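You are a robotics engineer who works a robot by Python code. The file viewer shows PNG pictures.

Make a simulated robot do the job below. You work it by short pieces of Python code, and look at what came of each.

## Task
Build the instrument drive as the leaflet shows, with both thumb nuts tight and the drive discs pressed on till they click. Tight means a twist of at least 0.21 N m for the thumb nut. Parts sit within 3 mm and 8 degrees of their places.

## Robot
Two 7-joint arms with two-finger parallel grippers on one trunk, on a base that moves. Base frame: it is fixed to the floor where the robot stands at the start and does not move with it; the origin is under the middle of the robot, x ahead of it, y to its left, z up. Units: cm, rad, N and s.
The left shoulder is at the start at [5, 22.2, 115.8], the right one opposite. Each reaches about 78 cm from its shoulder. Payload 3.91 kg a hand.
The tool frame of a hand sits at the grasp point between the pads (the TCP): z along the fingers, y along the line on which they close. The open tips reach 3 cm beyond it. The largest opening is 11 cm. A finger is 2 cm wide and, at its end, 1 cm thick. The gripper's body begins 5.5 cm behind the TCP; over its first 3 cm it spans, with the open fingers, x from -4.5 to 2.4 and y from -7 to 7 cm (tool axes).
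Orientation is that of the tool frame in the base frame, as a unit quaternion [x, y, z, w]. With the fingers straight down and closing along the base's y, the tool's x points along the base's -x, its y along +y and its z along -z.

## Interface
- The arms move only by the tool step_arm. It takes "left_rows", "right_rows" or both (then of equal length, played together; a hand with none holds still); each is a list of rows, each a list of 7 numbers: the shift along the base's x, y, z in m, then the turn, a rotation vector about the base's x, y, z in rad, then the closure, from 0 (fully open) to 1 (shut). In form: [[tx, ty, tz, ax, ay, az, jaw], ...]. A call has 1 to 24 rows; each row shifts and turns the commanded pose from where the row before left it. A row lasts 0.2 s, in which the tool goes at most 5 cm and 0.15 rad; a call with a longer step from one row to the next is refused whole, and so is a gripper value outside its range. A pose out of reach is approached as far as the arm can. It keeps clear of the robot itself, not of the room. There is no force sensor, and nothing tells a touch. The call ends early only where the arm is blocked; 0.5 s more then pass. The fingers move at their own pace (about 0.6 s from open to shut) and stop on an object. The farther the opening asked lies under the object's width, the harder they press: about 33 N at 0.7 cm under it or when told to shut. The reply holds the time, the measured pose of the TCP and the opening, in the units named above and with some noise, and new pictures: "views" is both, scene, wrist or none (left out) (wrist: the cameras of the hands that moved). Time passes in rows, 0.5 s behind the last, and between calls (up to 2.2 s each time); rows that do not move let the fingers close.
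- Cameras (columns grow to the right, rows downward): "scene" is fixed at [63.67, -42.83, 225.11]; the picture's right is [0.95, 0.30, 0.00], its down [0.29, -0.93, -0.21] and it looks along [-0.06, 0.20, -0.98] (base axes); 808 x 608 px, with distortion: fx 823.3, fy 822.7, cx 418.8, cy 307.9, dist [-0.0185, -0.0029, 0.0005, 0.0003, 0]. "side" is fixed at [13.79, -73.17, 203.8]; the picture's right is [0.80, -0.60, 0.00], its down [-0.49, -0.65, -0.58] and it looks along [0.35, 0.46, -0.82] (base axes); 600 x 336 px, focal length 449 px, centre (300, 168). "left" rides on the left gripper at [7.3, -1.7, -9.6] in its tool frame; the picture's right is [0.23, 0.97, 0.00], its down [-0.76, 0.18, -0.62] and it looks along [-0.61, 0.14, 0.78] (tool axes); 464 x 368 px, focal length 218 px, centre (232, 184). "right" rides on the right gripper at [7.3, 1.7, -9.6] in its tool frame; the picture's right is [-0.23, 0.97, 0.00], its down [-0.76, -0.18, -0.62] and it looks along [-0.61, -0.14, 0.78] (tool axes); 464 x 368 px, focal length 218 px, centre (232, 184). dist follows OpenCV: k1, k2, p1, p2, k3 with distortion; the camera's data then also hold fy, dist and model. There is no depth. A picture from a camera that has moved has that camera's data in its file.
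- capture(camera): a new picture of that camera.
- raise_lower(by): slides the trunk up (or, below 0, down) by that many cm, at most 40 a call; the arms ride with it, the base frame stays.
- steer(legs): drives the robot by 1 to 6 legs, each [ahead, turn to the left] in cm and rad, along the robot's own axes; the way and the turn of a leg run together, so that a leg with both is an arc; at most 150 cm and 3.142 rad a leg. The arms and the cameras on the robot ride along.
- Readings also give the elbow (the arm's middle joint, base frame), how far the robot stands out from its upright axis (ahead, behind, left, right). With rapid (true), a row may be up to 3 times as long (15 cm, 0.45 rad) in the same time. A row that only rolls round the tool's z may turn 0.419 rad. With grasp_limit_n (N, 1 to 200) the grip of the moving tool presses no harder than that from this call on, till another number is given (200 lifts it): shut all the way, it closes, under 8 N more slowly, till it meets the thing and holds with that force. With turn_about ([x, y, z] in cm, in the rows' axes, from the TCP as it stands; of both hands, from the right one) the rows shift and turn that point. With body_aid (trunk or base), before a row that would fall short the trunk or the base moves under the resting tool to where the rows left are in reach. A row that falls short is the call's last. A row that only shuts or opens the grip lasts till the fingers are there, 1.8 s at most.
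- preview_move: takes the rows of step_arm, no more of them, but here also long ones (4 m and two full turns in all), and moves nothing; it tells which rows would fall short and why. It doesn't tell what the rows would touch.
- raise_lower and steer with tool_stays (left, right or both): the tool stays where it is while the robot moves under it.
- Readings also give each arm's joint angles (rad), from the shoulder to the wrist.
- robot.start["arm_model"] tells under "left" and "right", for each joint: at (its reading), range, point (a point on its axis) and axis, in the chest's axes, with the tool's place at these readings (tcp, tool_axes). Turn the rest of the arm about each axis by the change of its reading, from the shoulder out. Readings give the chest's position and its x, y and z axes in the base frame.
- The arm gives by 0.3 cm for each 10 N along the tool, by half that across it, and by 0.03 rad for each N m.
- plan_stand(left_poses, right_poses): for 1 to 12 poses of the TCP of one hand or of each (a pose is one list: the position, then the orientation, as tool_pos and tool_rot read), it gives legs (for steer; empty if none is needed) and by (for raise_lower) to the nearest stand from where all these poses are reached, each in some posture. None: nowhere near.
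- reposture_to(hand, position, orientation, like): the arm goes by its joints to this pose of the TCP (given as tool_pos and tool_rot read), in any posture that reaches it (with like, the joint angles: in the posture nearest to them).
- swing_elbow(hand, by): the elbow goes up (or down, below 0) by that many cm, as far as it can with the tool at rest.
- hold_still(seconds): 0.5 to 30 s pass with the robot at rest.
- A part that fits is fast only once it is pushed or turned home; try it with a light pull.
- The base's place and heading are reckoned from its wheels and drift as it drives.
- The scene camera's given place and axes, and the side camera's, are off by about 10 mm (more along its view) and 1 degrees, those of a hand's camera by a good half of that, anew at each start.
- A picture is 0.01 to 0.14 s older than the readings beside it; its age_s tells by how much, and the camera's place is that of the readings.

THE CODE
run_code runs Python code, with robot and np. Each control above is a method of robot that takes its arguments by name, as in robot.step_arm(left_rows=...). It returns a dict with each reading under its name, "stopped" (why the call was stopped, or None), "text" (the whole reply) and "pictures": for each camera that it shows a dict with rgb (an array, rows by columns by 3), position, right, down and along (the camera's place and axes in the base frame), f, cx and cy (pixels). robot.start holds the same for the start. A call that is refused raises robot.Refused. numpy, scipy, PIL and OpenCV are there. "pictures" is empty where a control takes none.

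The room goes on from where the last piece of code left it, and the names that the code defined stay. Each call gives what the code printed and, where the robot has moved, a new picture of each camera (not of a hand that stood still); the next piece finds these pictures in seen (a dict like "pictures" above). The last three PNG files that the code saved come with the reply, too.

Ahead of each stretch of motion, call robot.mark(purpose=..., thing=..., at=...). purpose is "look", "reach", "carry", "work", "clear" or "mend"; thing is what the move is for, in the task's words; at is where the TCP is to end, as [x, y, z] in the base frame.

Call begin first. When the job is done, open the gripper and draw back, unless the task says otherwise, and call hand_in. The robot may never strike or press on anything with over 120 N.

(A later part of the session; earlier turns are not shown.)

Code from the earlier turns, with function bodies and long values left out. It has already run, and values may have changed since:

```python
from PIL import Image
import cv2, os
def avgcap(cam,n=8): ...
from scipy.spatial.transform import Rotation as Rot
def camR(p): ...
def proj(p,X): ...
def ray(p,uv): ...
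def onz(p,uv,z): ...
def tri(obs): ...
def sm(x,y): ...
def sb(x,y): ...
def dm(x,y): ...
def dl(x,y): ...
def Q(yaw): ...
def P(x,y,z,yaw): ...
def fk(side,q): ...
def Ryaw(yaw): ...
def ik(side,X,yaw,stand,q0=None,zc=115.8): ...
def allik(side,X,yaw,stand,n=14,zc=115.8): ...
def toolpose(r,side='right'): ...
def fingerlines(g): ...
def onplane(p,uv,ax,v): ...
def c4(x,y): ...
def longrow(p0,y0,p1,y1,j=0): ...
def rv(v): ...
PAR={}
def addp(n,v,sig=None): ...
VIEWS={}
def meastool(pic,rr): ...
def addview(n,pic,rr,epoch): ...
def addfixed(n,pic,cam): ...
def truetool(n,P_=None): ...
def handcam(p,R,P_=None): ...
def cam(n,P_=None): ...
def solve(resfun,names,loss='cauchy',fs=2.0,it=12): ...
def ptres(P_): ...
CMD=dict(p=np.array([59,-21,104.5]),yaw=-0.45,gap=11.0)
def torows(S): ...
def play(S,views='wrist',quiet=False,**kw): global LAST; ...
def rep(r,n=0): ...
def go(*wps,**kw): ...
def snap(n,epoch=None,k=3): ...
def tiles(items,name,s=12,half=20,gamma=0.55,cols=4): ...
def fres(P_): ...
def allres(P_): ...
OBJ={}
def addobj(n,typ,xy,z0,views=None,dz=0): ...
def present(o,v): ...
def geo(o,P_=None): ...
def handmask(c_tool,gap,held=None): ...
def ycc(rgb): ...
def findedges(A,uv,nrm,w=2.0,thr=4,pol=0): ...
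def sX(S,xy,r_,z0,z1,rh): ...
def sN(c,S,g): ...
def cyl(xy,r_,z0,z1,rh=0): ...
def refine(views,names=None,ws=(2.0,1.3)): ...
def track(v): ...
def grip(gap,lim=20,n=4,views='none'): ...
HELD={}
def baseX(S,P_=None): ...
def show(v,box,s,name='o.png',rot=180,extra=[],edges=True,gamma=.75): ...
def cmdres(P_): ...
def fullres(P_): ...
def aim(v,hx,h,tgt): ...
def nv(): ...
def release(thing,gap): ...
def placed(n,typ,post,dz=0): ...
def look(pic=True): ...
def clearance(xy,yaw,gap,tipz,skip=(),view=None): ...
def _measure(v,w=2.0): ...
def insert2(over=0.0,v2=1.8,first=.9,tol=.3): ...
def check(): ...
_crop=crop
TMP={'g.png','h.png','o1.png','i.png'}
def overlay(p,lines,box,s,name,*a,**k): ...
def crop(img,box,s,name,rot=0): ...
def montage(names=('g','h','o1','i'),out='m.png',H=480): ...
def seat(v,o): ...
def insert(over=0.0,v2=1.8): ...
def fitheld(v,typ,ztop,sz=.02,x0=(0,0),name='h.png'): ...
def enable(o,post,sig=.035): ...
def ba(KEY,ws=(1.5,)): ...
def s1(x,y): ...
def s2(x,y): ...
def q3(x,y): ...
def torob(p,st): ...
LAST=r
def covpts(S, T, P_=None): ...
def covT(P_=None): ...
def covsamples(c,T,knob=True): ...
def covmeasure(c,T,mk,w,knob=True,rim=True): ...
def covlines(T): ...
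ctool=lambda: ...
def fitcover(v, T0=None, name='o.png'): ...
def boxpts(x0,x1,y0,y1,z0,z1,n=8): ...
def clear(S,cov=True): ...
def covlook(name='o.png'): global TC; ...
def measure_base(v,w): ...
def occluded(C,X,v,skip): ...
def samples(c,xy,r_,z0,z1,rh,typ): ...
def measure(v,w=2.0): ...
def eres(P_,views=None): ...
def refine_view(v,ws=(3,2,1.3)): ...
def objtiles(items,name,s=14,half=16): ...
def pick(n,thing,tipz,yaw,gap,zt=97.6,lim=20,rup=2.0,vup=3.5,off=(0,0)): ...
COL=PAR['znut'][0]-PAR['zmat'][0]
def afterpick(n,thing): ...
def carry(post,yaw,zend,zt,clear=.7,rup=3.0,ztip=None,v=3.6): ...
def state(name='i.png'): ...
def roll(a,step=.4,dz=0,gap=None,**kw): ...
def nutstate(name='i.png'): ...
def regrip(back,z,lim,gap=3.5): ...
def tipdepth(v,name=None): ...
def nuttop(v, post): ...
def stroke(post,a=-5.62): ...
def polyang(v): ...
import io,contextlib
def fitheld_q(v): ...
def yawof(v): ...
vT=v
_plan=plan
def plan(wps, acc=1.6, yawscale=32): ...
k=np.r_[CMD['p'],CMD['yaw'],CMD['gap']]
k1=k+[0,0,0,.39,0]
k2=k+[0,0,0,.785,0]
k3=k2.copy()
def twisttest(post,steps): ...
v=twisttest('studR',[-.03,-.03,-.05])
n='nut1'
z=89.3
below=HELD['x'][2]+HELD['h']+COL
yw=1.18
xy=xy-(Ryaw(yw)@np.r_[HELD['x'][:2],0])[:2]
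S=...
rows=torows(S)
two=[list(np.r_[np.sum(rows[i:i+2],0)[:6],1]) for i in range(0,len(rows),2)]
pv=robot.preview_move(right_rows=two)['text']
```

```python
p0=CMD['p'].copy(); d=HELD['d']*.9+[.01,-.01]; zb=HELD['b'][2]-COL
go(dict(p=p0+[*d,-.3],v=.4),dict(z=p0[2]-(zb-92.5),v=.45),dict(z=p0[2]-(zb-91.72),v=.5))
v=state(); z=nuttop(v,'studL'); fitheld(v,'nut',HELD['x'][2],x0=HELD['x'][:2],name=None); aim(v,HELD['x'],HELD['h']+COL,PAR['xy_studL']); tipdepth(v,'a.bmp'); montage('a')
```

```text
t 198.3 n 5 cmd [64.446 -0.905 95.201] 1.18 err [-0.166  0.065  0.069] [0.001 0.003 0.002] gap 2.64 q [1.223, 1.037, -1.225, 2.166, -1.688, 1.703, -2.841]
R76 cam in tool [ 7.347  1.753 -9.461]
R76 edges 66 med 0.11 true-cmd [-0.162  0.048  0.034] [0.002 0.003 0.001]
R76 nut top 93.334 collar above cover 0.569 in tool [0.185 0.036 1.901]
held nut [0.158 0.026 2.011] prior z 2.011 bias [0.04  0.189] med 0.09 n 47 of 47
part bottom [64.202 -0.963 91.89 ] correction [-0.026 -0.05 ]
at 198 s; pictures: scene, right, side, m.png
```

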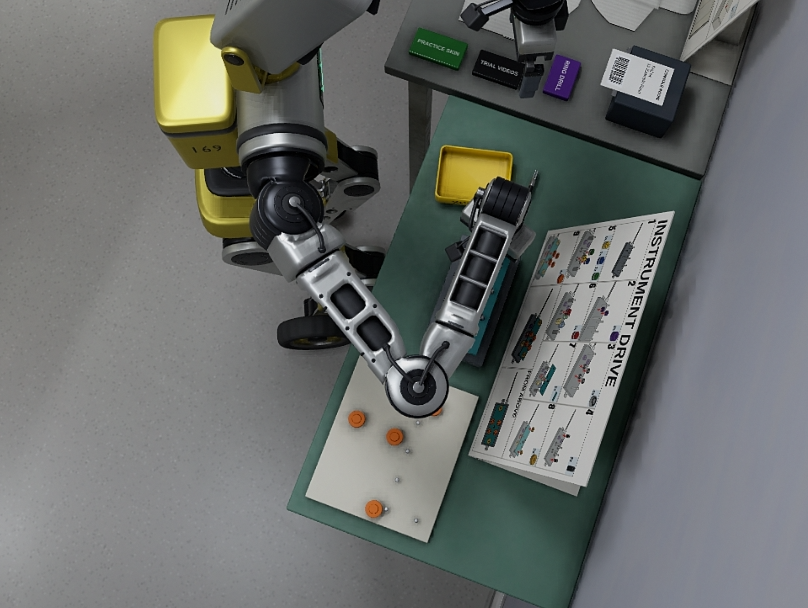

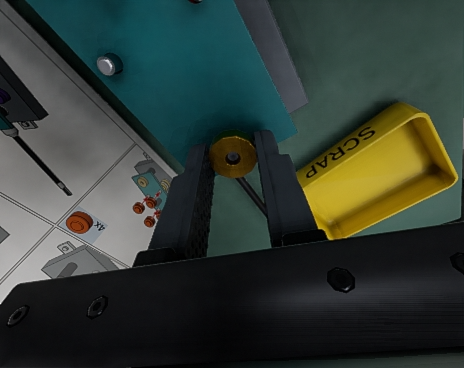

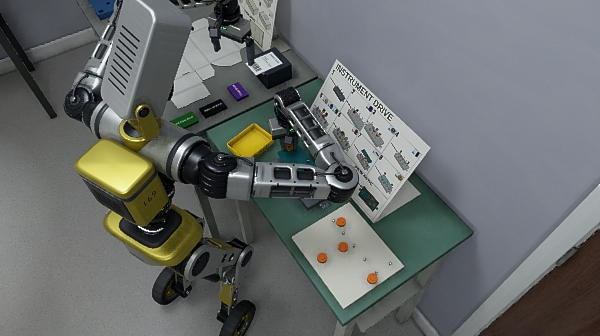

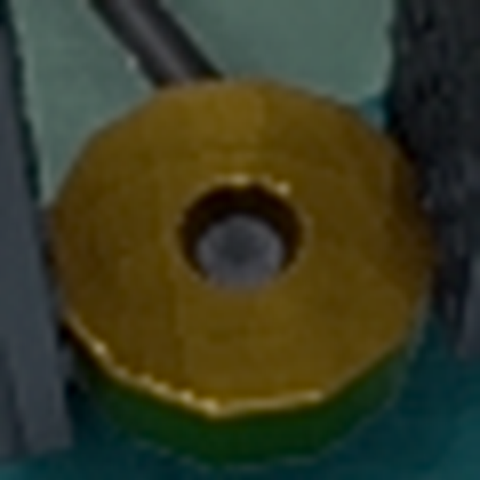

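```python
robot.mark(purpose='work',thing='thumb nut',at=[*map(float,PAR['xy_studL']),94.85])
k=np.r_[CMD['p'],CMD['yaw'],0]; k1=k+[-.09,-.125,-.15,-.1,0]
S=np.array([k]+[k1+[0,0,0,-5.6*s,0] for s in np.linspace(0,1,15)]); play(S,grasp_limit_n=28)
v=state(); z=nuttop(v,'studL'); HELD['x']=np.r_[0,.025,truetool(v)[0][2]-z]; tipdepth(v,'a.bmp'); nm=['a']; zs=[z]
assert z<93.28
for kk,zc in zip('bcd',(95.0,94.95,94.9)):
    regrip(5.7,zc,28); v,z=stroke('studL',-5.7); tipdepth(v,kk+'.bmp'); nm.append(kk); zs.append(z)
    if z-1.333-PAR['zcov'][0]<.06: break
montage(nm,H=440); print(np.array(zs),polyang(v))
```

```text
t 201.8 n 15 cmd [64.356 -1.03  95.051] -4.52 err [-0.166  0.17   0.119] [0.007 0.002 0.   ] gap 2.63 q [1.049, 0.998, -1.021, 2.173, -1.744, 1.798, 2.845]
R77 cam in tool [ 7.289  1.717 -9.691]
R77 edges 80 med 0.1 true-cmd [-0.203  0.182  0.168] [0.006 0.002 0.   ]
R77 nut top 93.336 collar above cover 0.572 in tool [0.175 0.017 1.882]
Traceback (most recent call last):
  File "code74", line 6, in <module>
    assert z<93.28
           ^^^^^^^
AssertionError
at 202 s; pictures: scene, right, side
```

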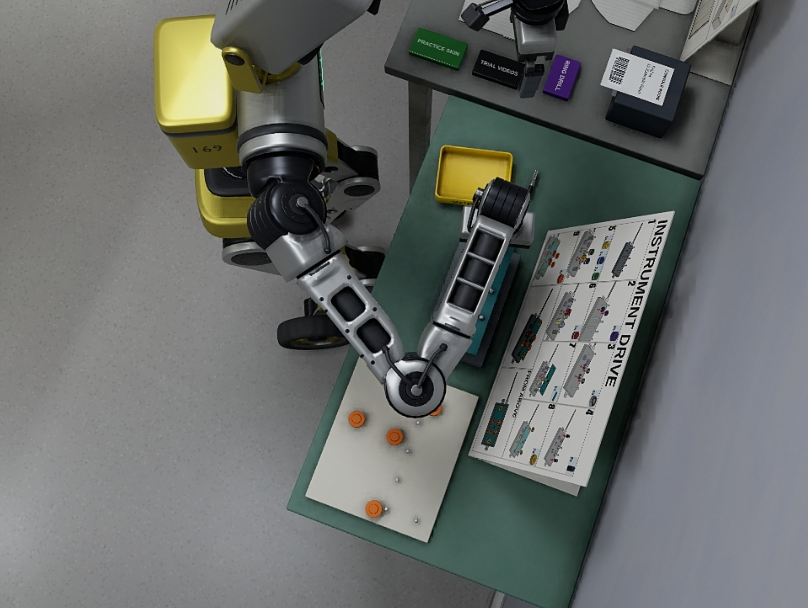

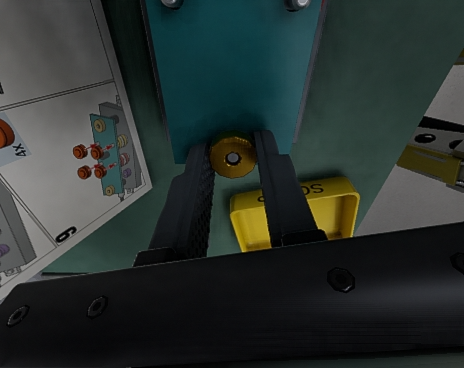

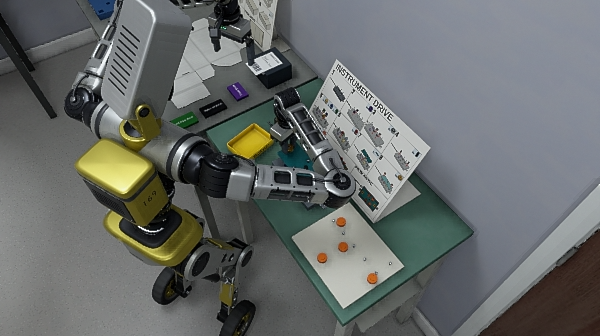

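```python
def tipoff(v):
    img=VIEWS[v]['pic']['rgb'].astype(np.float32); x=fitheld_q(v); c=ctool(); u0=proj(c,x)[0]
    big=cv2.resize(img,None,fx=4,fy=4,interpolation=cv2.INTER_CUBIC); yy,xx=np.mgrid[:big.shape[0],:big.shape[1]]; uu=(xx+.5)/4; vv=(yy+.5)/4
    near=np.hypot(uu-u0[0],vv-u0[1])<10; b=big[...,2]; th=.6*np.percentile(b[near],95); m=near&(b>th)
    return round(float(vv[m].mean()-u0[1]),2)
for vv,n_ in zip(('R76','R77','R57','R60'),'abcd'): tipdepth(vv,n_+'.bmp')
montage('abcd',H=440)
for vv in('R57','R59','R60','R61','R62','R63','R68','R76','R77'):
    HELD['x']=np.r_[0,.025,{'R59':1.57,'R60':1.5,'R61':1.45,'R62':1.5,'R63':1.7}.get(vv,1.95)]; print(vv,tipoff(vv))
```

```text
R57 -2.07
R59 -0.78
R60 -1.12
R61 -0.19
R62 0.54
R63 0.47
R68 1.24
R76 -2.03
R77 -0.62
at 202 s; pictures: m.png
```

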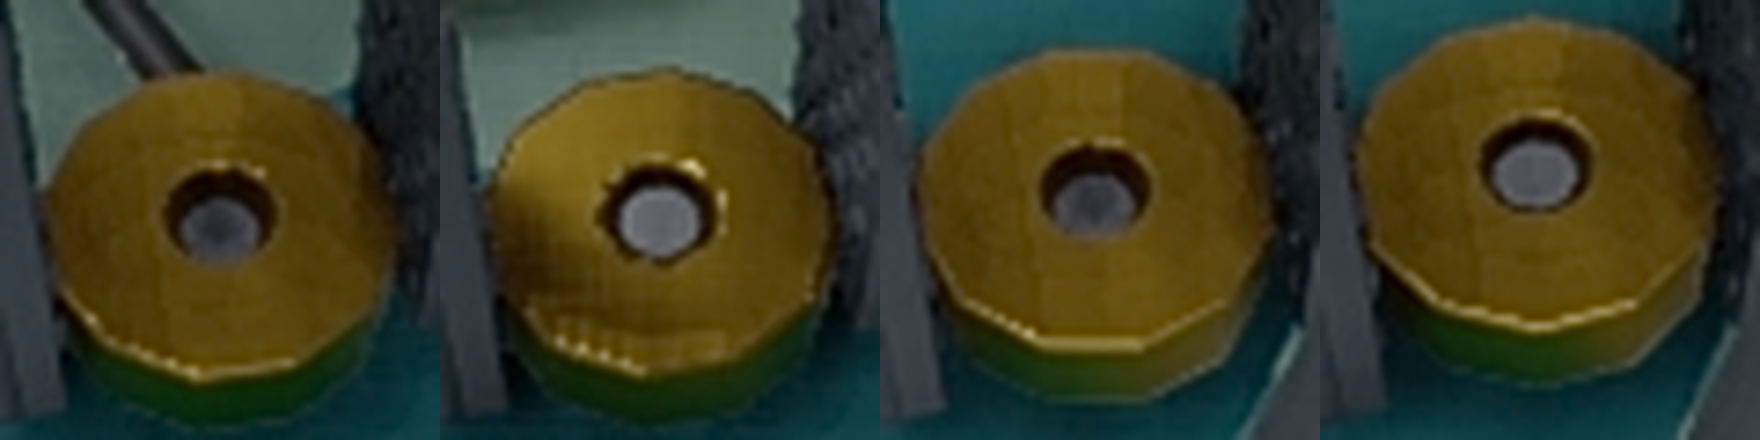

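```python
nm=[]
for kk,zc in zip('abc',(95.05,94.98,94.92)):
    regrip(5.7,zc,28); v,z=stroke('studL',-5.7); tipdepth(v,kk+'.bmp'); nm.append(kk); print('tip',tipoff(v),polyang(v))
montage(nm,H=440)
```

```text
t 206.3 n 18 cmd [64.356 -1.03  95.05 ] 1.18 err [-0.166  0.15  -0.21 ] [0.003 0.002 0.004] gap 2.64 q [1.216, 1.044, -1.225, 2.173, -1.695, 1.695, -2.843]
t 209.9 n 15 cmd [64.356 -1.03  95.05 ] -4.52 err [-0.276 -0.01  -0.25 ] [ 0.007  0.005 -0.003] gap 2.63 q [1.051, 1.002, -1.031, 2.171, -1.744, 1.791, 2.845]
R78 cam in tool [ 7.331  1.518 -9.729]
R78 edges 79 med 0.11 true-cmd [-0.179 -0.004 -0.185] [ 0.005  0.005 -0.003]
R78 nut top 93.124 collar above cover 0.359 in tool [-0.015  0.011  1.741]
tip -0.16 (14.1, 0.017)
t 214.5 n 18 cmd [64.356 -1.03  94.98 ] 1.18 err [-0.116  0.03  -0.1  ] [0.007 0.004 0.004] gap 2.64 q [1.218, 1.047, -1.23, 2.175, -1.693, 1.688, -2.847]
t 218.4 n 15 cmd [64.356 -1.03  94.98 ] -4.52 err [-0.196  0.13  -0.18 ] [0.001 0.002 0.005] gap 2.64 q [1.028, 0.995, -1.009, 2.173, -1.756, 1.805, 2.838]
R79 cam in tool [ 7.499  1.756 -9.619]
R79 edges 77 med 0.11 true-cmd [-0.192  0.036 -0.148] [0.001 0.003 0.005]
R79 nut top 93.043 collar above cover 0.279 in tool [0.016 0.023 1.788]
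tip 0.66 (11.7, 0.017)
t 223.8 n 18 cmd [64.356 -1.03  94.92 ] 1.18 err [-0.156  0.01  -0.02 ] [0.003 0.002 0.004] gap 2.64 q [1.232, 1.044, -1.244, 2.169, -1.689, 1.688, -2.843]
t 227.2 n 15 cmd [64.356 -1.03  94.92 ] -4.52 err [-0.026  0.02  -0.17 ] [0.001 0.007 0.002] gap 2.64 q [1.037, 0.993, -1.019, 2.168, -1.751, 1.803, 2.84]
R80 cam in tool [ 7.167  1.713 -9.543]
R80 edges 41 med 0.17 true-cmd [ 0.079  0.087 -0.072] [0.    0.005 0.002]
R80 nut top 92.923 collar above cover 0.158 in tool [0.062 0.047 1.926]
tip 1.06 (9.6, 0.016)
at 227 s; pictures: scene, right, side, m.png
```

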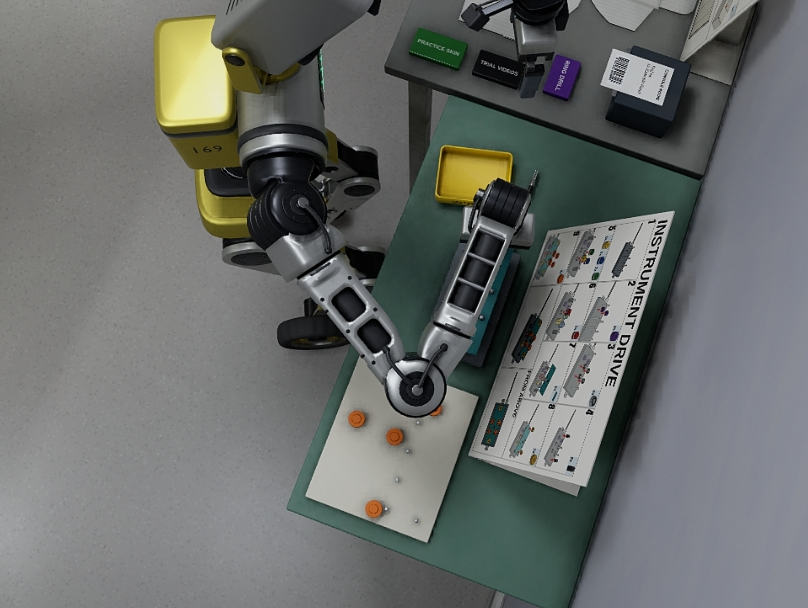

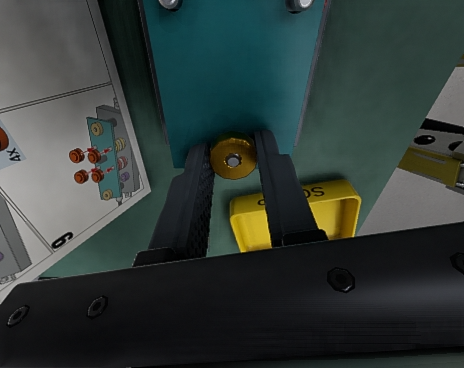

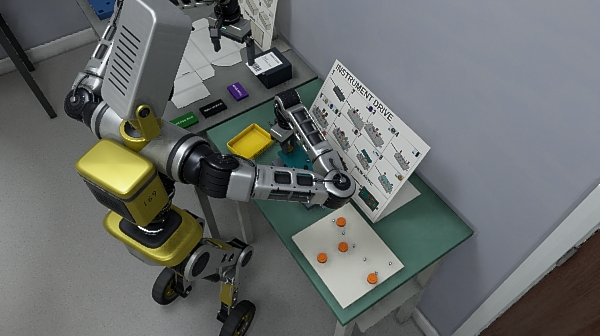

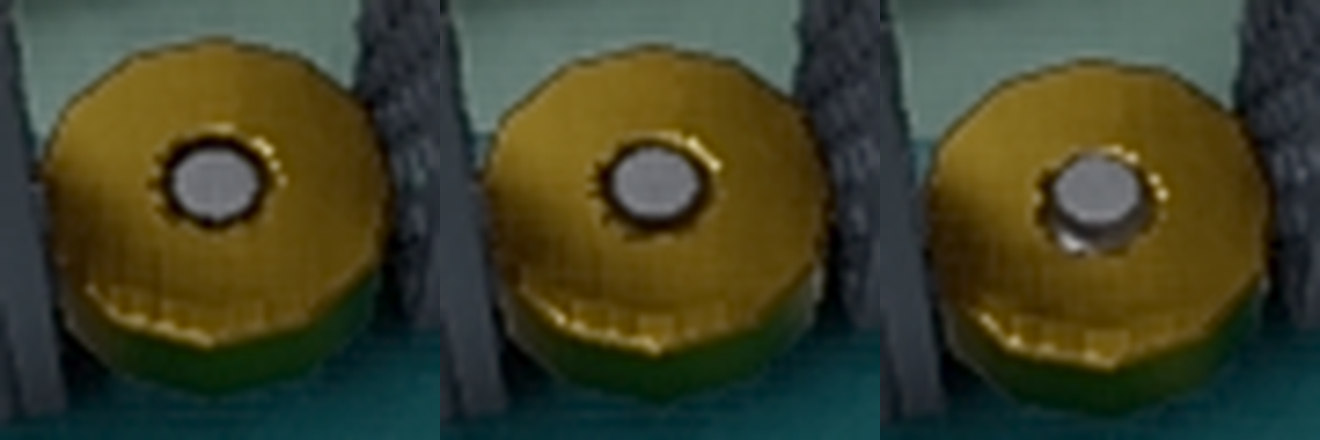

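```python
regrip(4.283,94.88,200)
v=state(); yb=yawof(v); print('free',round(yb,4),polyang(v))
v,z=stroke('studL',-2.3); ph=polyang(v)[0]; print('tip',tipoff(v),'phase',ph,'lag',round(yawof(v)-yb,4)); tipdepth(v,'a.bmp')
a=np.radians((ph-12)%30); a=a if a>.14 else a+np.pi/6
roll(-a,step=.2); v=state(); print('turned',np.degrees(a),'phase',polyang(v),'lag',round(yawof(v)-yb,4),'tip',tipoff(v)); tipdepth(v,'b.bmp')
montage('ab',H=440)
```

```text
t 231.2 n 15 cmd [64.356 -1.03  94.88 ] -0.237 err [-0.106  0.15  -0.05 ] [ 0.003 -0.006  0.002] gap 2.63 q [1.192, 1.04, -1.201, 2.176, -1.71, 1.707, -1.426]
R81 cam in tool [ 7.221  1.484 -9.663]
R81 edges 216 med 0.14 true-cmd [-0.08  -0.026 -0.055] [ 0.002 -0.005  0.004]
free 0.0038 (14.1, 0.014)
t 232.9 n 6 cmd [64.356 -1.03  94.88 ] -2.537 err [-0.206 -0.03  -0.12 ] [-0.002 -0.001  0.005] gap 2.63 q [1.127, 1.019, -1.122, 2.173, -1.724, 1.756, 0.871]
R82 cam in tool [ 7.231  1.741 -9.781]
R82 edges 178 med 0.33 true-cmd [-0.315 -0.061 -0.104] [-0.004  0.005  0.003]
R82 nut top 92.838 collar above cover 0.073 in tool [0.161 0.026 1.937]
tip 1.75 phase 13.9 lag -0.0006
t 233.8 n 3 cmd [64.356 -1.03  94.88 ] -3.094 err [-0.056  0.04  -0.2  ] [-0.002  0.004  0.02 ] gap 2.65 q [1.105, 1.011, -1.094, 2.168, -1.728, 1.77, 1.405]
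R83 cam in tool [ 7.232  1.716 -9.736]
R83 edges 184 med 0.12 true-cmd [-0.189  0.041 -0.086] [-0.003  0.006  0.02 ]
turned 31.900000000000002 phase (11.6, 0.015) lag 0.0159 tip 2.62
at 234 s; pictures: scene, right, side, m.png
```

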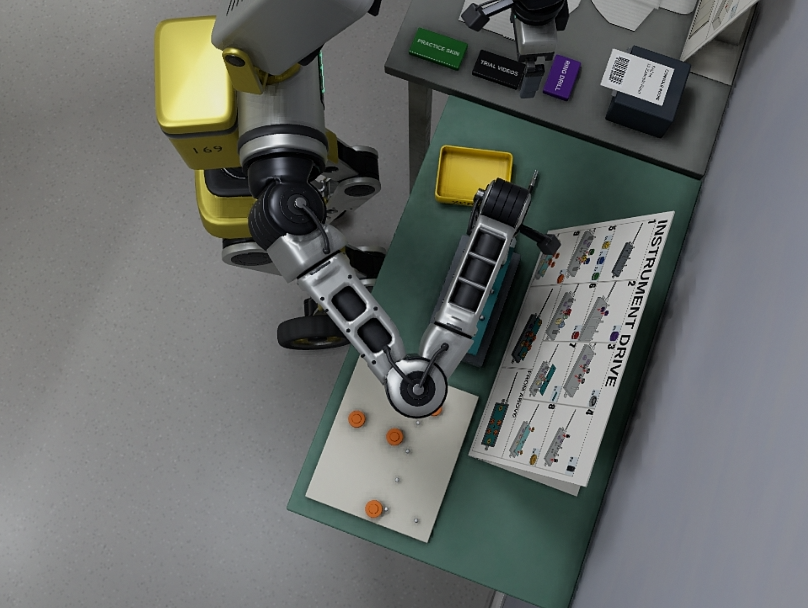

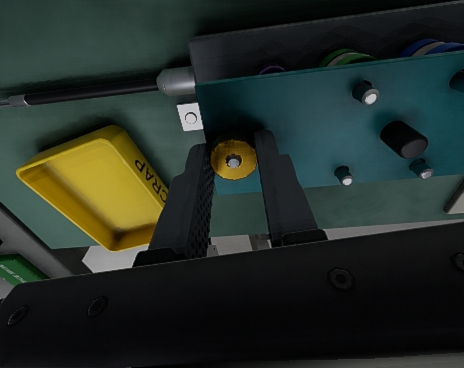

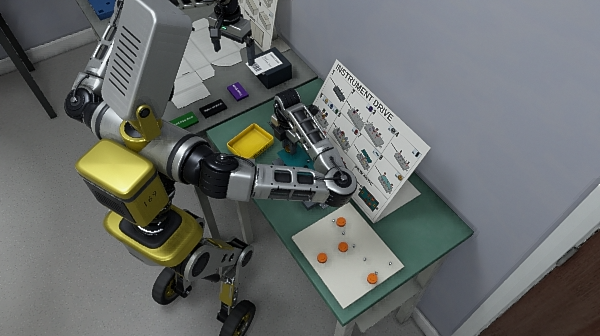

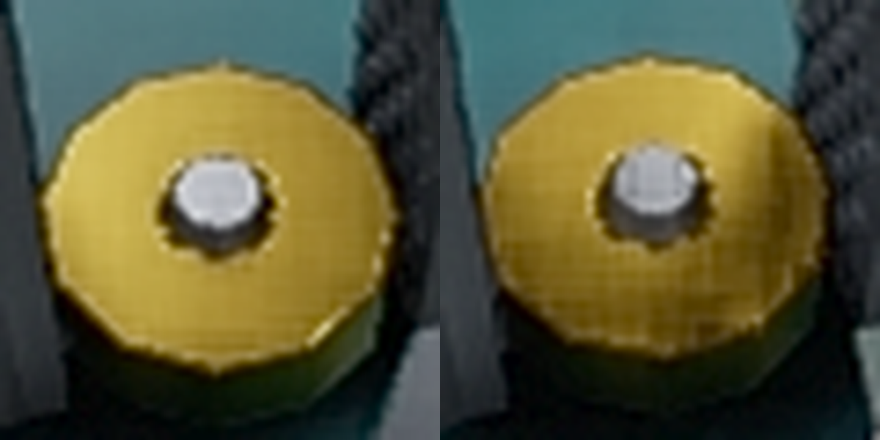

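```python
print(PAR['d_disc'],[ (n,np.round(geo(n)[0],2),np.round(geo(n)[1:],2)) for n in ['d1','d2','d3','d4','T_shNL','T_shFL','T_shNR','T_shFR','knob','P_nutR','T_studL']])
for n in ['d1','d2','d3','d4']:
    print(n,[(round(y,2),clearance(PAR['xy_'+n],y,4.2,86.2,[n])) for y in np.arange(-3.14,0.1,.26)])
```

```text
[1.385 1.084 0.7  ] [('d1', array([ 51.06, -34.61]), array([ 1.38, 85.9 , 86.99,  0.7 ])), ('d2', array([ 62.81, -28.97]), array([ 1.38, 85.9 , 86.99,  0.7 ])), ('d3', array([ 58.  , -35.58]), array([ 1.38, 85.9 , 86.99,  0.7 ])), ('d4', array([ 58.24, -47.75]), array([ 1.38, 85.9 , 86.99,  0.7 ])), ('T_shNL', array([61.19, -7.84]), array([ 0.39, 91.43, 92.45,  0.  ])), ('T_shFL', array([66.37, -8.13]), array([ 0.39, 91.43, 92.45,  0.  ])), ('T_shNR', array([ 60.91, -12.63]), array([ 0.39, 91.43, 92.45,  0.  ])), ('T_shFR', array([ 66.11, -12.92]), array([ 0.39, 91.43, 92.45,  0.  ])), ('knob', array([ 63.72, -10.36]), array([ 0.68, 91.43, 93.25,  0.  ])), ('P_nutR', array([ 63.25, -17.37]), array([ 1.36, 91.91, 92.8 ,  0.43])), ('T_studL', array([64.18, -1.01]), array([ 0.39, 91.43, 93.02,  0.  ]))]
d1 [(np.float64(-3.14), (np.float64(4.63), 'd3')), (np.float64(-2.88), (np.float64(4.04), 'd3')), (np.float64(-2.62), (np.float64(3.25), 'd3')), (np.float64(-2.36), (np.float64(2.61), 'd3')), (np.float64(-2.1), (np.float64(2.27), 'd3')), (np.float64(-1.84), (np.float64(2.34), 'd3')), (np.float64(-1.58), (np.float64(2.34), 'd3')), (np.float64(-1.32), (np.float64(2.27), 'd3')), (np.float64(-1.06), (np.float64(2.61), 'd3')), (np.float64(-0.8), (np.float64(3.25), 'd3')), (np.float64(-0.54), (np.float64(4.04), 'd3')), (np.float64(-0.28), (np.float64(4.63), 'd3')), (np.float64(-0.02), (np.float64(4.68), 'd3'))]
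d2 [(np.float64(-3.14), (np.float64(0.26), 'g0')), (np.float64(-2.88), (np.float64(-0.33), 'g0')), (np.float64(-2.62), (np.float64(-0.33), 'g0')), (np.float64(-2.36), (np.float64(-0.33), 'g0')), (np.float64(-2.1), (np.float64(-0.33), 'g0')), (np.float64(-1.84), (np.float64(0.05), 'g0')), (np.float64(-1.58), (np.float64(0.65), 'g0')), (np.float64(-1.32), (np.float64(1.24), 'g0')), (np.float64(-1.06), (np.float64(0.61), 'g1')), (np.float64(-0.8), (np.float64(0.01), 'g1')), (np.float64(-0.54), (np.float64(0.15), 'g1')), (np.float64(-0.28), (np.float64(0.06), 'g1')), (np.float64(-0.02), (np.float64(0.31), 'g0'))]
d3 [(np.float64(-3.14), (np.float64(1.46), 'g2')), (np.float64(-2.88), (np.float64(0.89), 'g2')), (np.float64(-2.62), (np.float64(0.24), 'g2')), (np.float64(-2.36), (np.float64(-0.33), 'g2')), (np.float64(-2.1), (np.float64(-0.33), 'g2')), (np.float64(-1.84), (np.float64(-0.33), 'g2')), (np.float64(-1.58), (np.float64(0.24), 'g2')), (np.float64(-1.32), (np.float64(0.89), 'g2')), (np.float64(-1.06), (np.float64(0.86), 'g1')), (np.float64(-0.8), (np.float64(0.99), 'g1')), (np.float64(-0.54), (np.float64(0.93), 'g1')), (np.float64(-0.28), (np.float64(0.98), 'g1')), (np.float64(-0.02), (np.float64(1.51), 'g2'))]
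d4 [(np.float64(-3.14), (np.float64(1.44), 'g4')), (np.float64(-2.88), (np.float64(1.92), 'g4')), (np.float64(-2.62), (np.float64(1.54), 'g4')), (np.float64(-2.36), (np.float64(1.04), 'g4')), (np.float64(-2.1), (np.float64(0.55), 'g4')), (np.float64(-1.84), (np.float64(0.13), 'g4')), (np.float64(-1.58), (np.float64(-0.07), 'g4')), (np.float64(-1.32), (np.float64(-0.16), 'g4')), (np.float64(-1.06), (np.float64(-0.11), 'g4')), (np.float64(-0.8), (np.float64(0.06), 'g4')), (np.float64(-0.54), (np.float64(0.42), 'g4')), (np.float64(-0.28), (np.float64(0.91), 'g4')), (np.float64(-0.02), (np.float64(1.4), 'g4'))]
at 234 s; pictures: none, as the robot has not moved
```

```python
pic,_=avgcap('scene',8)
c=cam('S0'); c=dict(c); c['rgb']=pic['rgb']
Image.fromarray(pic['rgb']).save('sc.png')
uv=proj(c,np.array([[51.06,-34.62,87],[62.81,-28.97,87],[58,-35.59,87],[58.24,-47.75,87],[63.7,-10.4,92]]))
print(uv)
x0,y0=uv.min(0)-40; x1,y1=uv.max(0)+50
L=[]
for n in ['d1','d2','d3','d4']: L+=cyl(*geo(n))
_crop(pic['rgb'],(int(x0),int(y0),int(x1),int(y1)),4,'sc2.png',0)
import os; print([f for f in os.listdir('.') if f.endswith('png') or f.endswith('bmp')])
print(TMP)
```

```text
[[356.326 418.79 ]
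 [433.485 407.276]
 [394.225 436.791]
 [373.227 509.002]
 [471.924 299.071]]
['mat.png', 'r.png', 't.png', 'leaf.png', 'side_mat.png', 'a.png', 'base.png', 'd.bmp', 'i.bmp', 'g.bmp', 'i0.bmp', 'c.bmp', 'f2.png', 'sc.png', 'rob.png', 'o1.bmp', 'l.png', 'k.png', 'side_leaf.png', 'a.bmp', 'h.bmp', 'o2.png', 'sc2.png', 'o.png', 'b.bmp', 'f.png', 'm.png', 'b.png', 'rob2.png']
{'i.png', 'o1.png', 'g.png', 'h.png'}
at 234 s; pictures: sc.png, sc2.png
```

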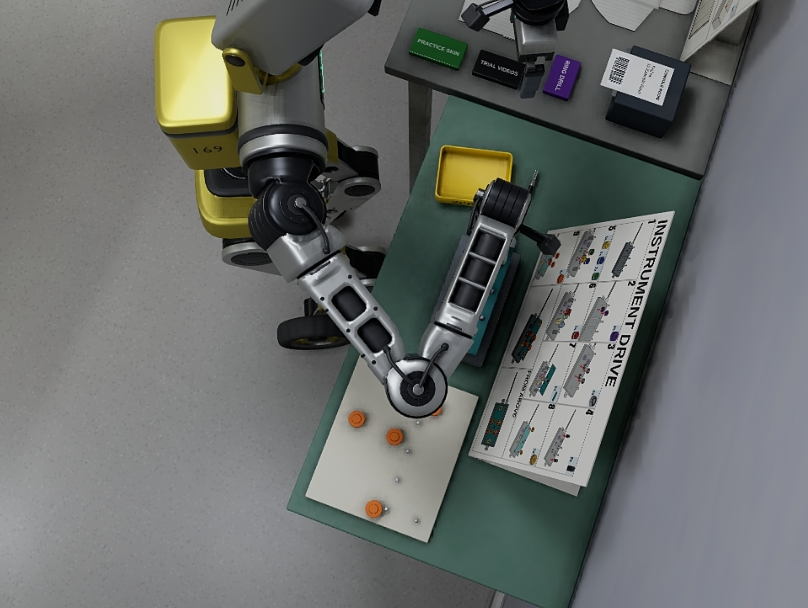

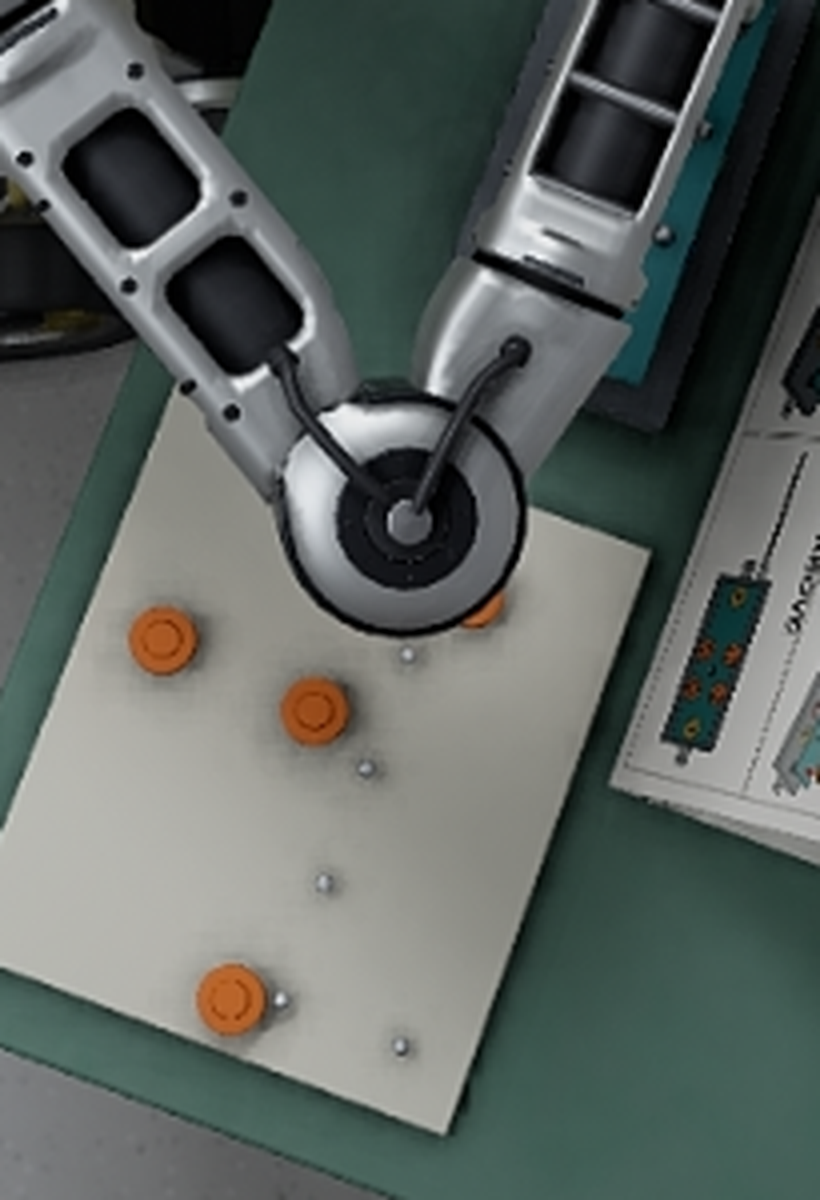

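View leaf.png

```text
The path leaf.png is not an absolute path, it should start with `/`. Maybe you meant /leaf.png?
```

```python
print(os.getcwd())
pic,_=avgcap('right',4)
_crop((255*(pic['rgb']/255.)**.7).astype(np.uint8),(0,0,464,368),2,'r.png',180)
# closest earlier views of discs
best=[]
for v in VIEWS:
    c=cam(v)
    for n in ['d1','d2','d3','d4']:
        X=np.r_[PAR['xy_'+n],87.]
        dpt=(X-c['position'])@c['along']
        if dpt>3:
            u=proj(c,X[None])[0]
            if 25<u[0]<440 and 25<u[1]<340 and c['rgb'].shape[0]==368: best.append((dpt,v,n,u))
best.sort(key=lambda t:t[0]); print([(round(b[0],1),b[1],b[2],b[3].round()) for b in best[:14]])
ims=[]
for b in best[:12]:
    u=b[3].astype(int); im=Image.fromarray(cam(b[1])['rgb']).crop((u[0]-35,u[1]-35,u[0]+35,u[1]+35)).resize((280,280),Image.BICUBIC).rotate(180); ims.append(im)
o=Image.new('RGB',(280*4,280*3))
for i,im in enumerate(ims): o.paste(im,(280*(i%4),280*(i//4)))
o.save('k.png')
```

```text
/workdir/runs/start0
[(np.float64(8.7), 'R53', 'd3', array([159.,  28.])), (np.float64(8.7), 'R74', 'd1', array([45., 26.])), (np.float64(9.0), 'R7', 'd3', array([407.,  46.])), (np.float64(9.6), 'R7', 'd1', array([238.,  73.])), (np.float64(9.8), 'R30', 'd2', array([167.,  37.])), (np.float64(10.0), 'R15', 'd2', array([334.,  87.])), (np.float64(10.4), 'R53', 'd2', array([332., 100.])), (np.float64(10.9), 'R18', 'd3', array([ 86., 120.])), (np.float64(11.5), 'R74', 'd4', array([362., 130.])), (np.float64(12.6), 'R51', 'd4', array([105., 162.])), (np.float64(13.4), 'R27', 'd2', array([164., 139.])), (np.float64(13.5), 'R36', 'd3', array([380., 150.])), (np.float64(13.6), 'R24', 'd3', array([389., 140.])), (np.float64(13.7), 'R60', 'd2', array([66., 43.]))]
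at 234 s; pictures: r.png, k.png
```

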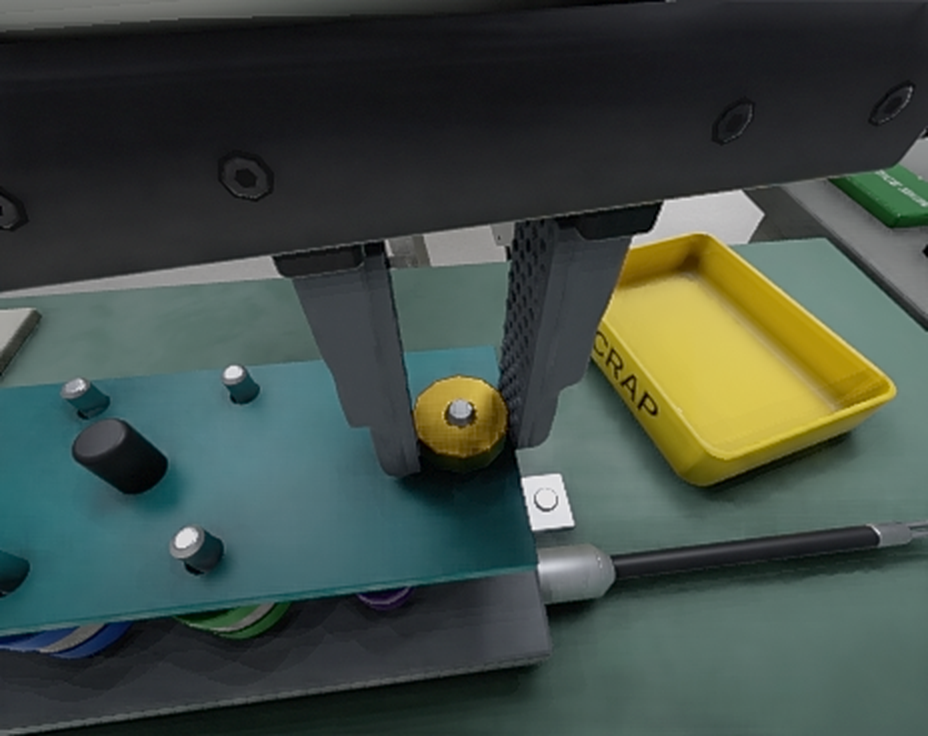

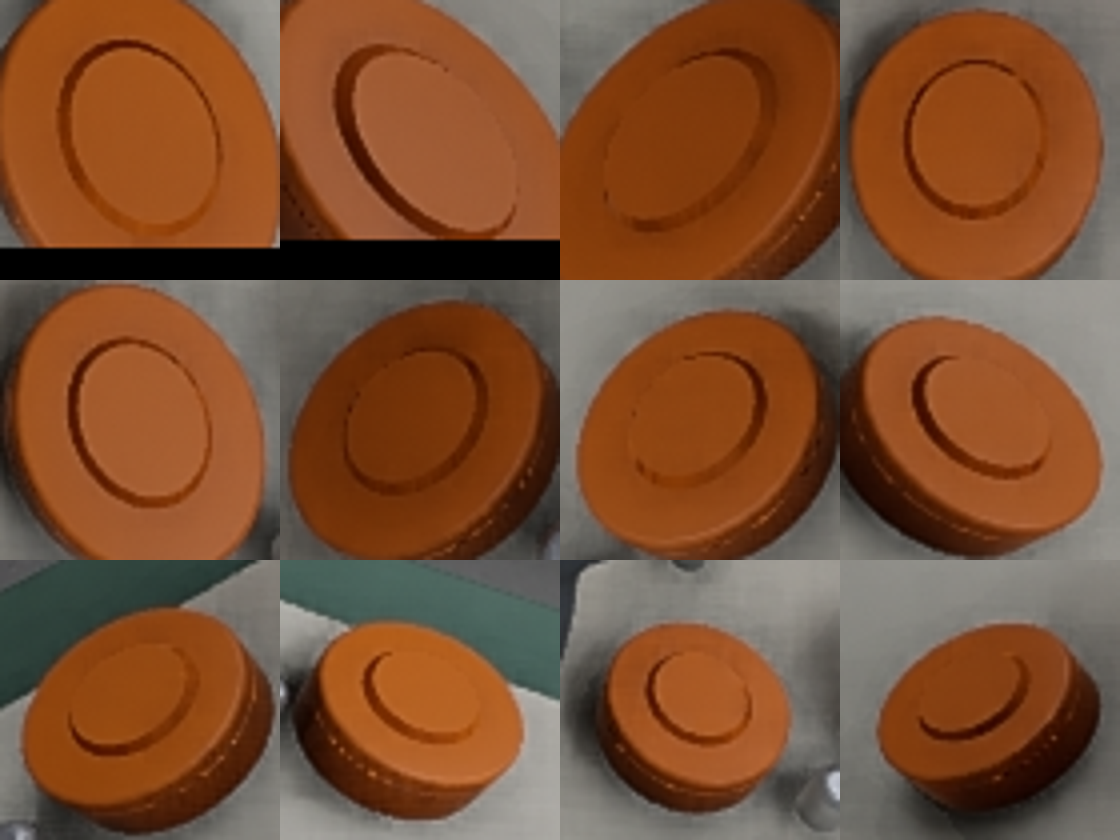

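```python
va=state('g.png')
release('thumb nut',3.9)
vb=state('i.png')
print('yaw before/after',yawof(va),yawof(vb),'spring-back',yawof(vb)-yawof(va)); rep(LAST)
addobj('P_nutL','nut',PAR['xy_studL'],'zcov',views=len(VIEWS)-1,dz=COL+.04); OBJ['P_nutL']['nofit']=True; OBJ['T_studL']['nofit']=True
show(vb,(70,10,370,250),4,'o1.png')
montage(('g','i','o1'))
xy=PAR['xy_d2']
S=plan([dict(z=98.2,r=2,v=3.5),dict(p=(*xy,96.7),yaw=-1.42,gap=4.2,r=3.5),dict(z=89.15,v=2.5)])
print(len(S),clear(S,False)); print(robot.preview_move(right_rows=torows(S)[:24])['text'])
```

```text
R84 cam in tool [ 7.232  1.716 -9.736]
R84 edges 183 med 0.12 true-cmd [-0.188  0.042 -0.084] [-0.003  0.006  0.02 ]
R85 cam in tool [ 7.164  1.804 -9.667]
R85 edges 181 med 0.14 true-cmd [-0.18   0.043 -0.087] [-0.004  0.006  0.007]
yaw before/after 0.019672846321180635 0.007235042438240565 spring-back -0.012437803882940069
t 234.4 n 0 cmd [64.356 -1.03  94.88 ] -3.094 err [-0.056  0.04  -0.2  ] [-0.004  0.006  0.008] gap 3.94 q [1.105, 1.012, -1.094, 2.168, -1.728, 1.77, 1.415]
18 [ 5.4 99.  15.5]
every row is in reach
at 234 s; pictures: scene, right, side, m.png
```

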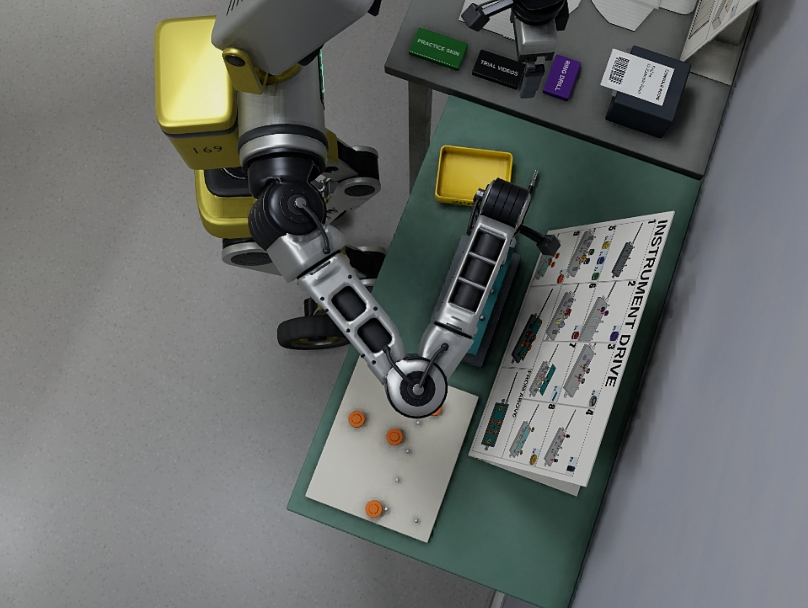

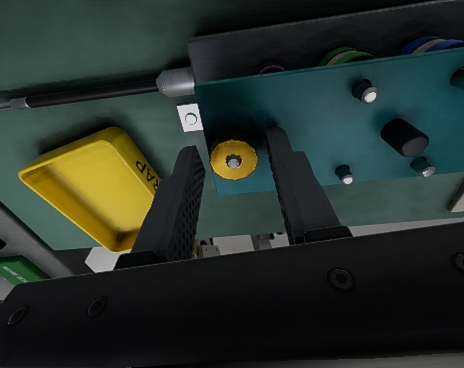

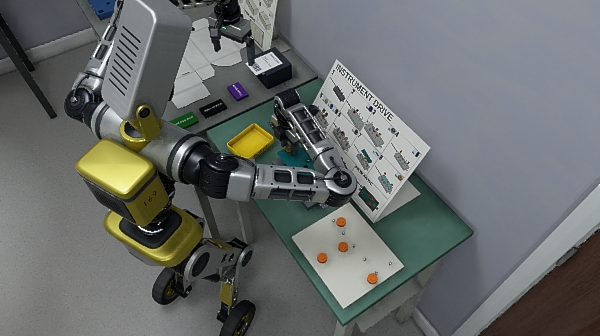

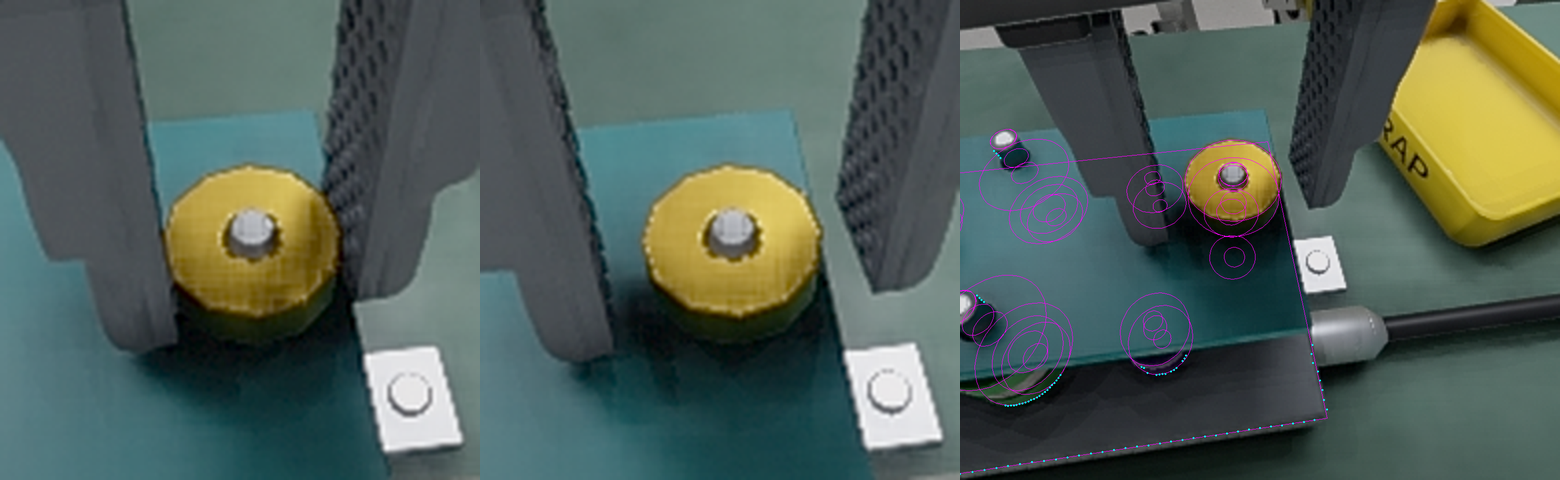

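```python
print(clearance(PAR['xy_d2'],-1.42,4.2,86.15,['d2']))
pick('d2','drive disc',86.2,-1.42,4.2,zt=98.2,lim=200,rup=2.0)
show(HELD['v0'],(70,10,370,250),4,'o1.png')
montage(('g','o1'),H=640)
```

```text
(np.float64(1.01), 'g0')
t 239.1 n 19 cmd [ 62.807 -28.974  89.2  ] -1.42 err [-0.137  0.124 -0.06 ] [-0.002 -0.009  0.002] gap 2.69 q [0.923, 1.944, -1.375, 2.114, -1.593, 1.096, -1.134]
R86 cam in tool [ 7.229  1.735 -9.611]
R86 edges 83 med 0.09 true-cmd [-0.209  0.112 -0.056] [-0.    -0.008  0.002]
held disc [-0.119  0.017  2.155] prior z 2.158 bias [-0.     0.097] med 0.07 n 44 of 44
at 239 s; pictures: scene, right, side, m.png
```

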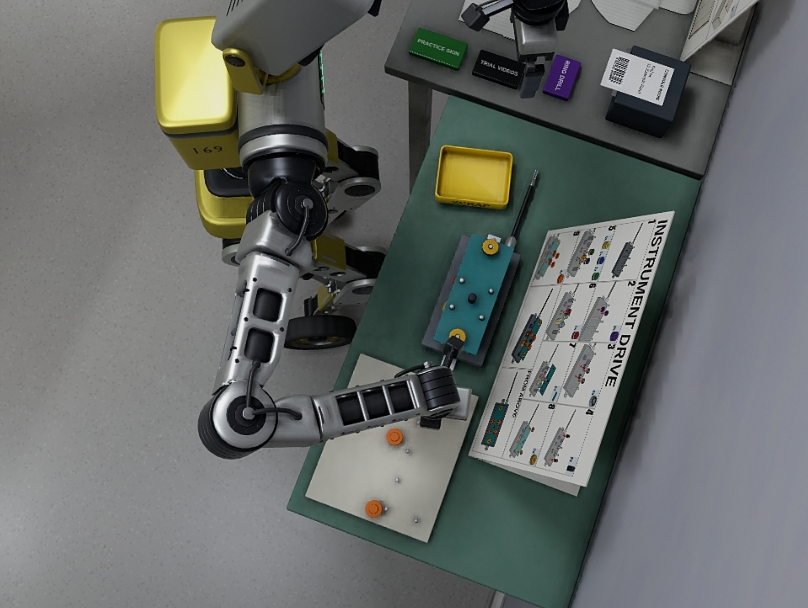

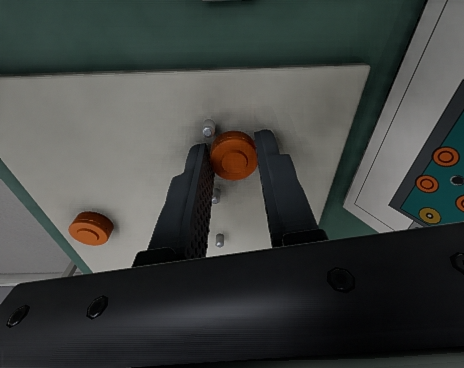

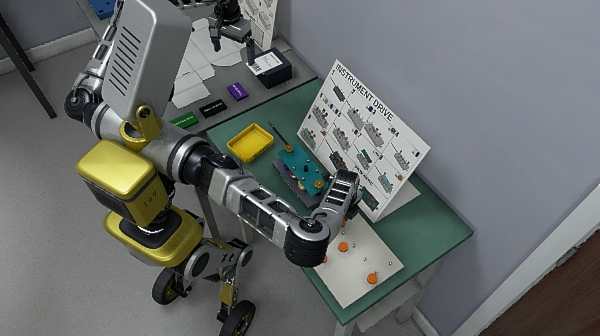

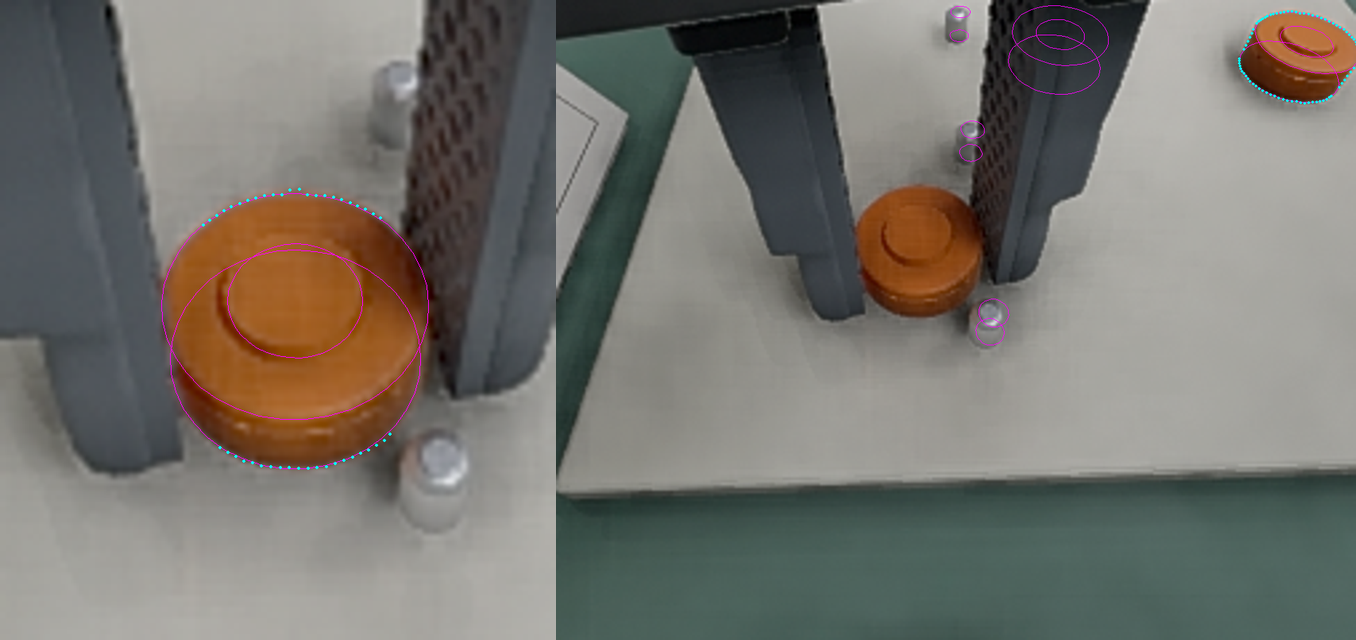

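```python
for n in ['shNL','shFL','shNR','shFR']: print(n,PAR['xy_'+n],PAR['xy_T_'+n])
carry('T_shFL',-1.62,91.6,98.2,clear=.6)
show(HELD['v'],(70,10,370,250),4,'o1.png',extra=covlines(covT()))
montage(('h','o1'),H=640)
```

```text
shNL [61.185 -7.843] [61.185 -7.843]
shFL [66.369 -8.131] [66.369 -8.131]
shNR [ 60.914 -12.632] [ 60.914 -12.632]
shFR [ 66.107 -12.924] [ 66.107 -12.924]
t 241.7 n 11 cmd [66.358 -8.011 96.289] -1.62 err [-0.118  0.121 -0.089] [-0.003  0.     0.01 ] gap 2.69 q [1.079, 1.258, -1.028, 2.171, -1.655, 1.714, -0.274]
R87 cam in tool [ 7.116  1.709 -9.62 ]
R87 edges 69 med 0.09 true-cmd [-0.209  0.021 -0.135] [-0.003 -0.001  0.01 ]
held disc [-0.121  0.014  2.153] prior z 2.158 bias [0.    0.477] med 0.1 n 44 of 44
part bottom [66.161 -8.122 92.917] correction [ 0.209 -0.009]
at 242 s; pictures: scene, right, side, m.png
```

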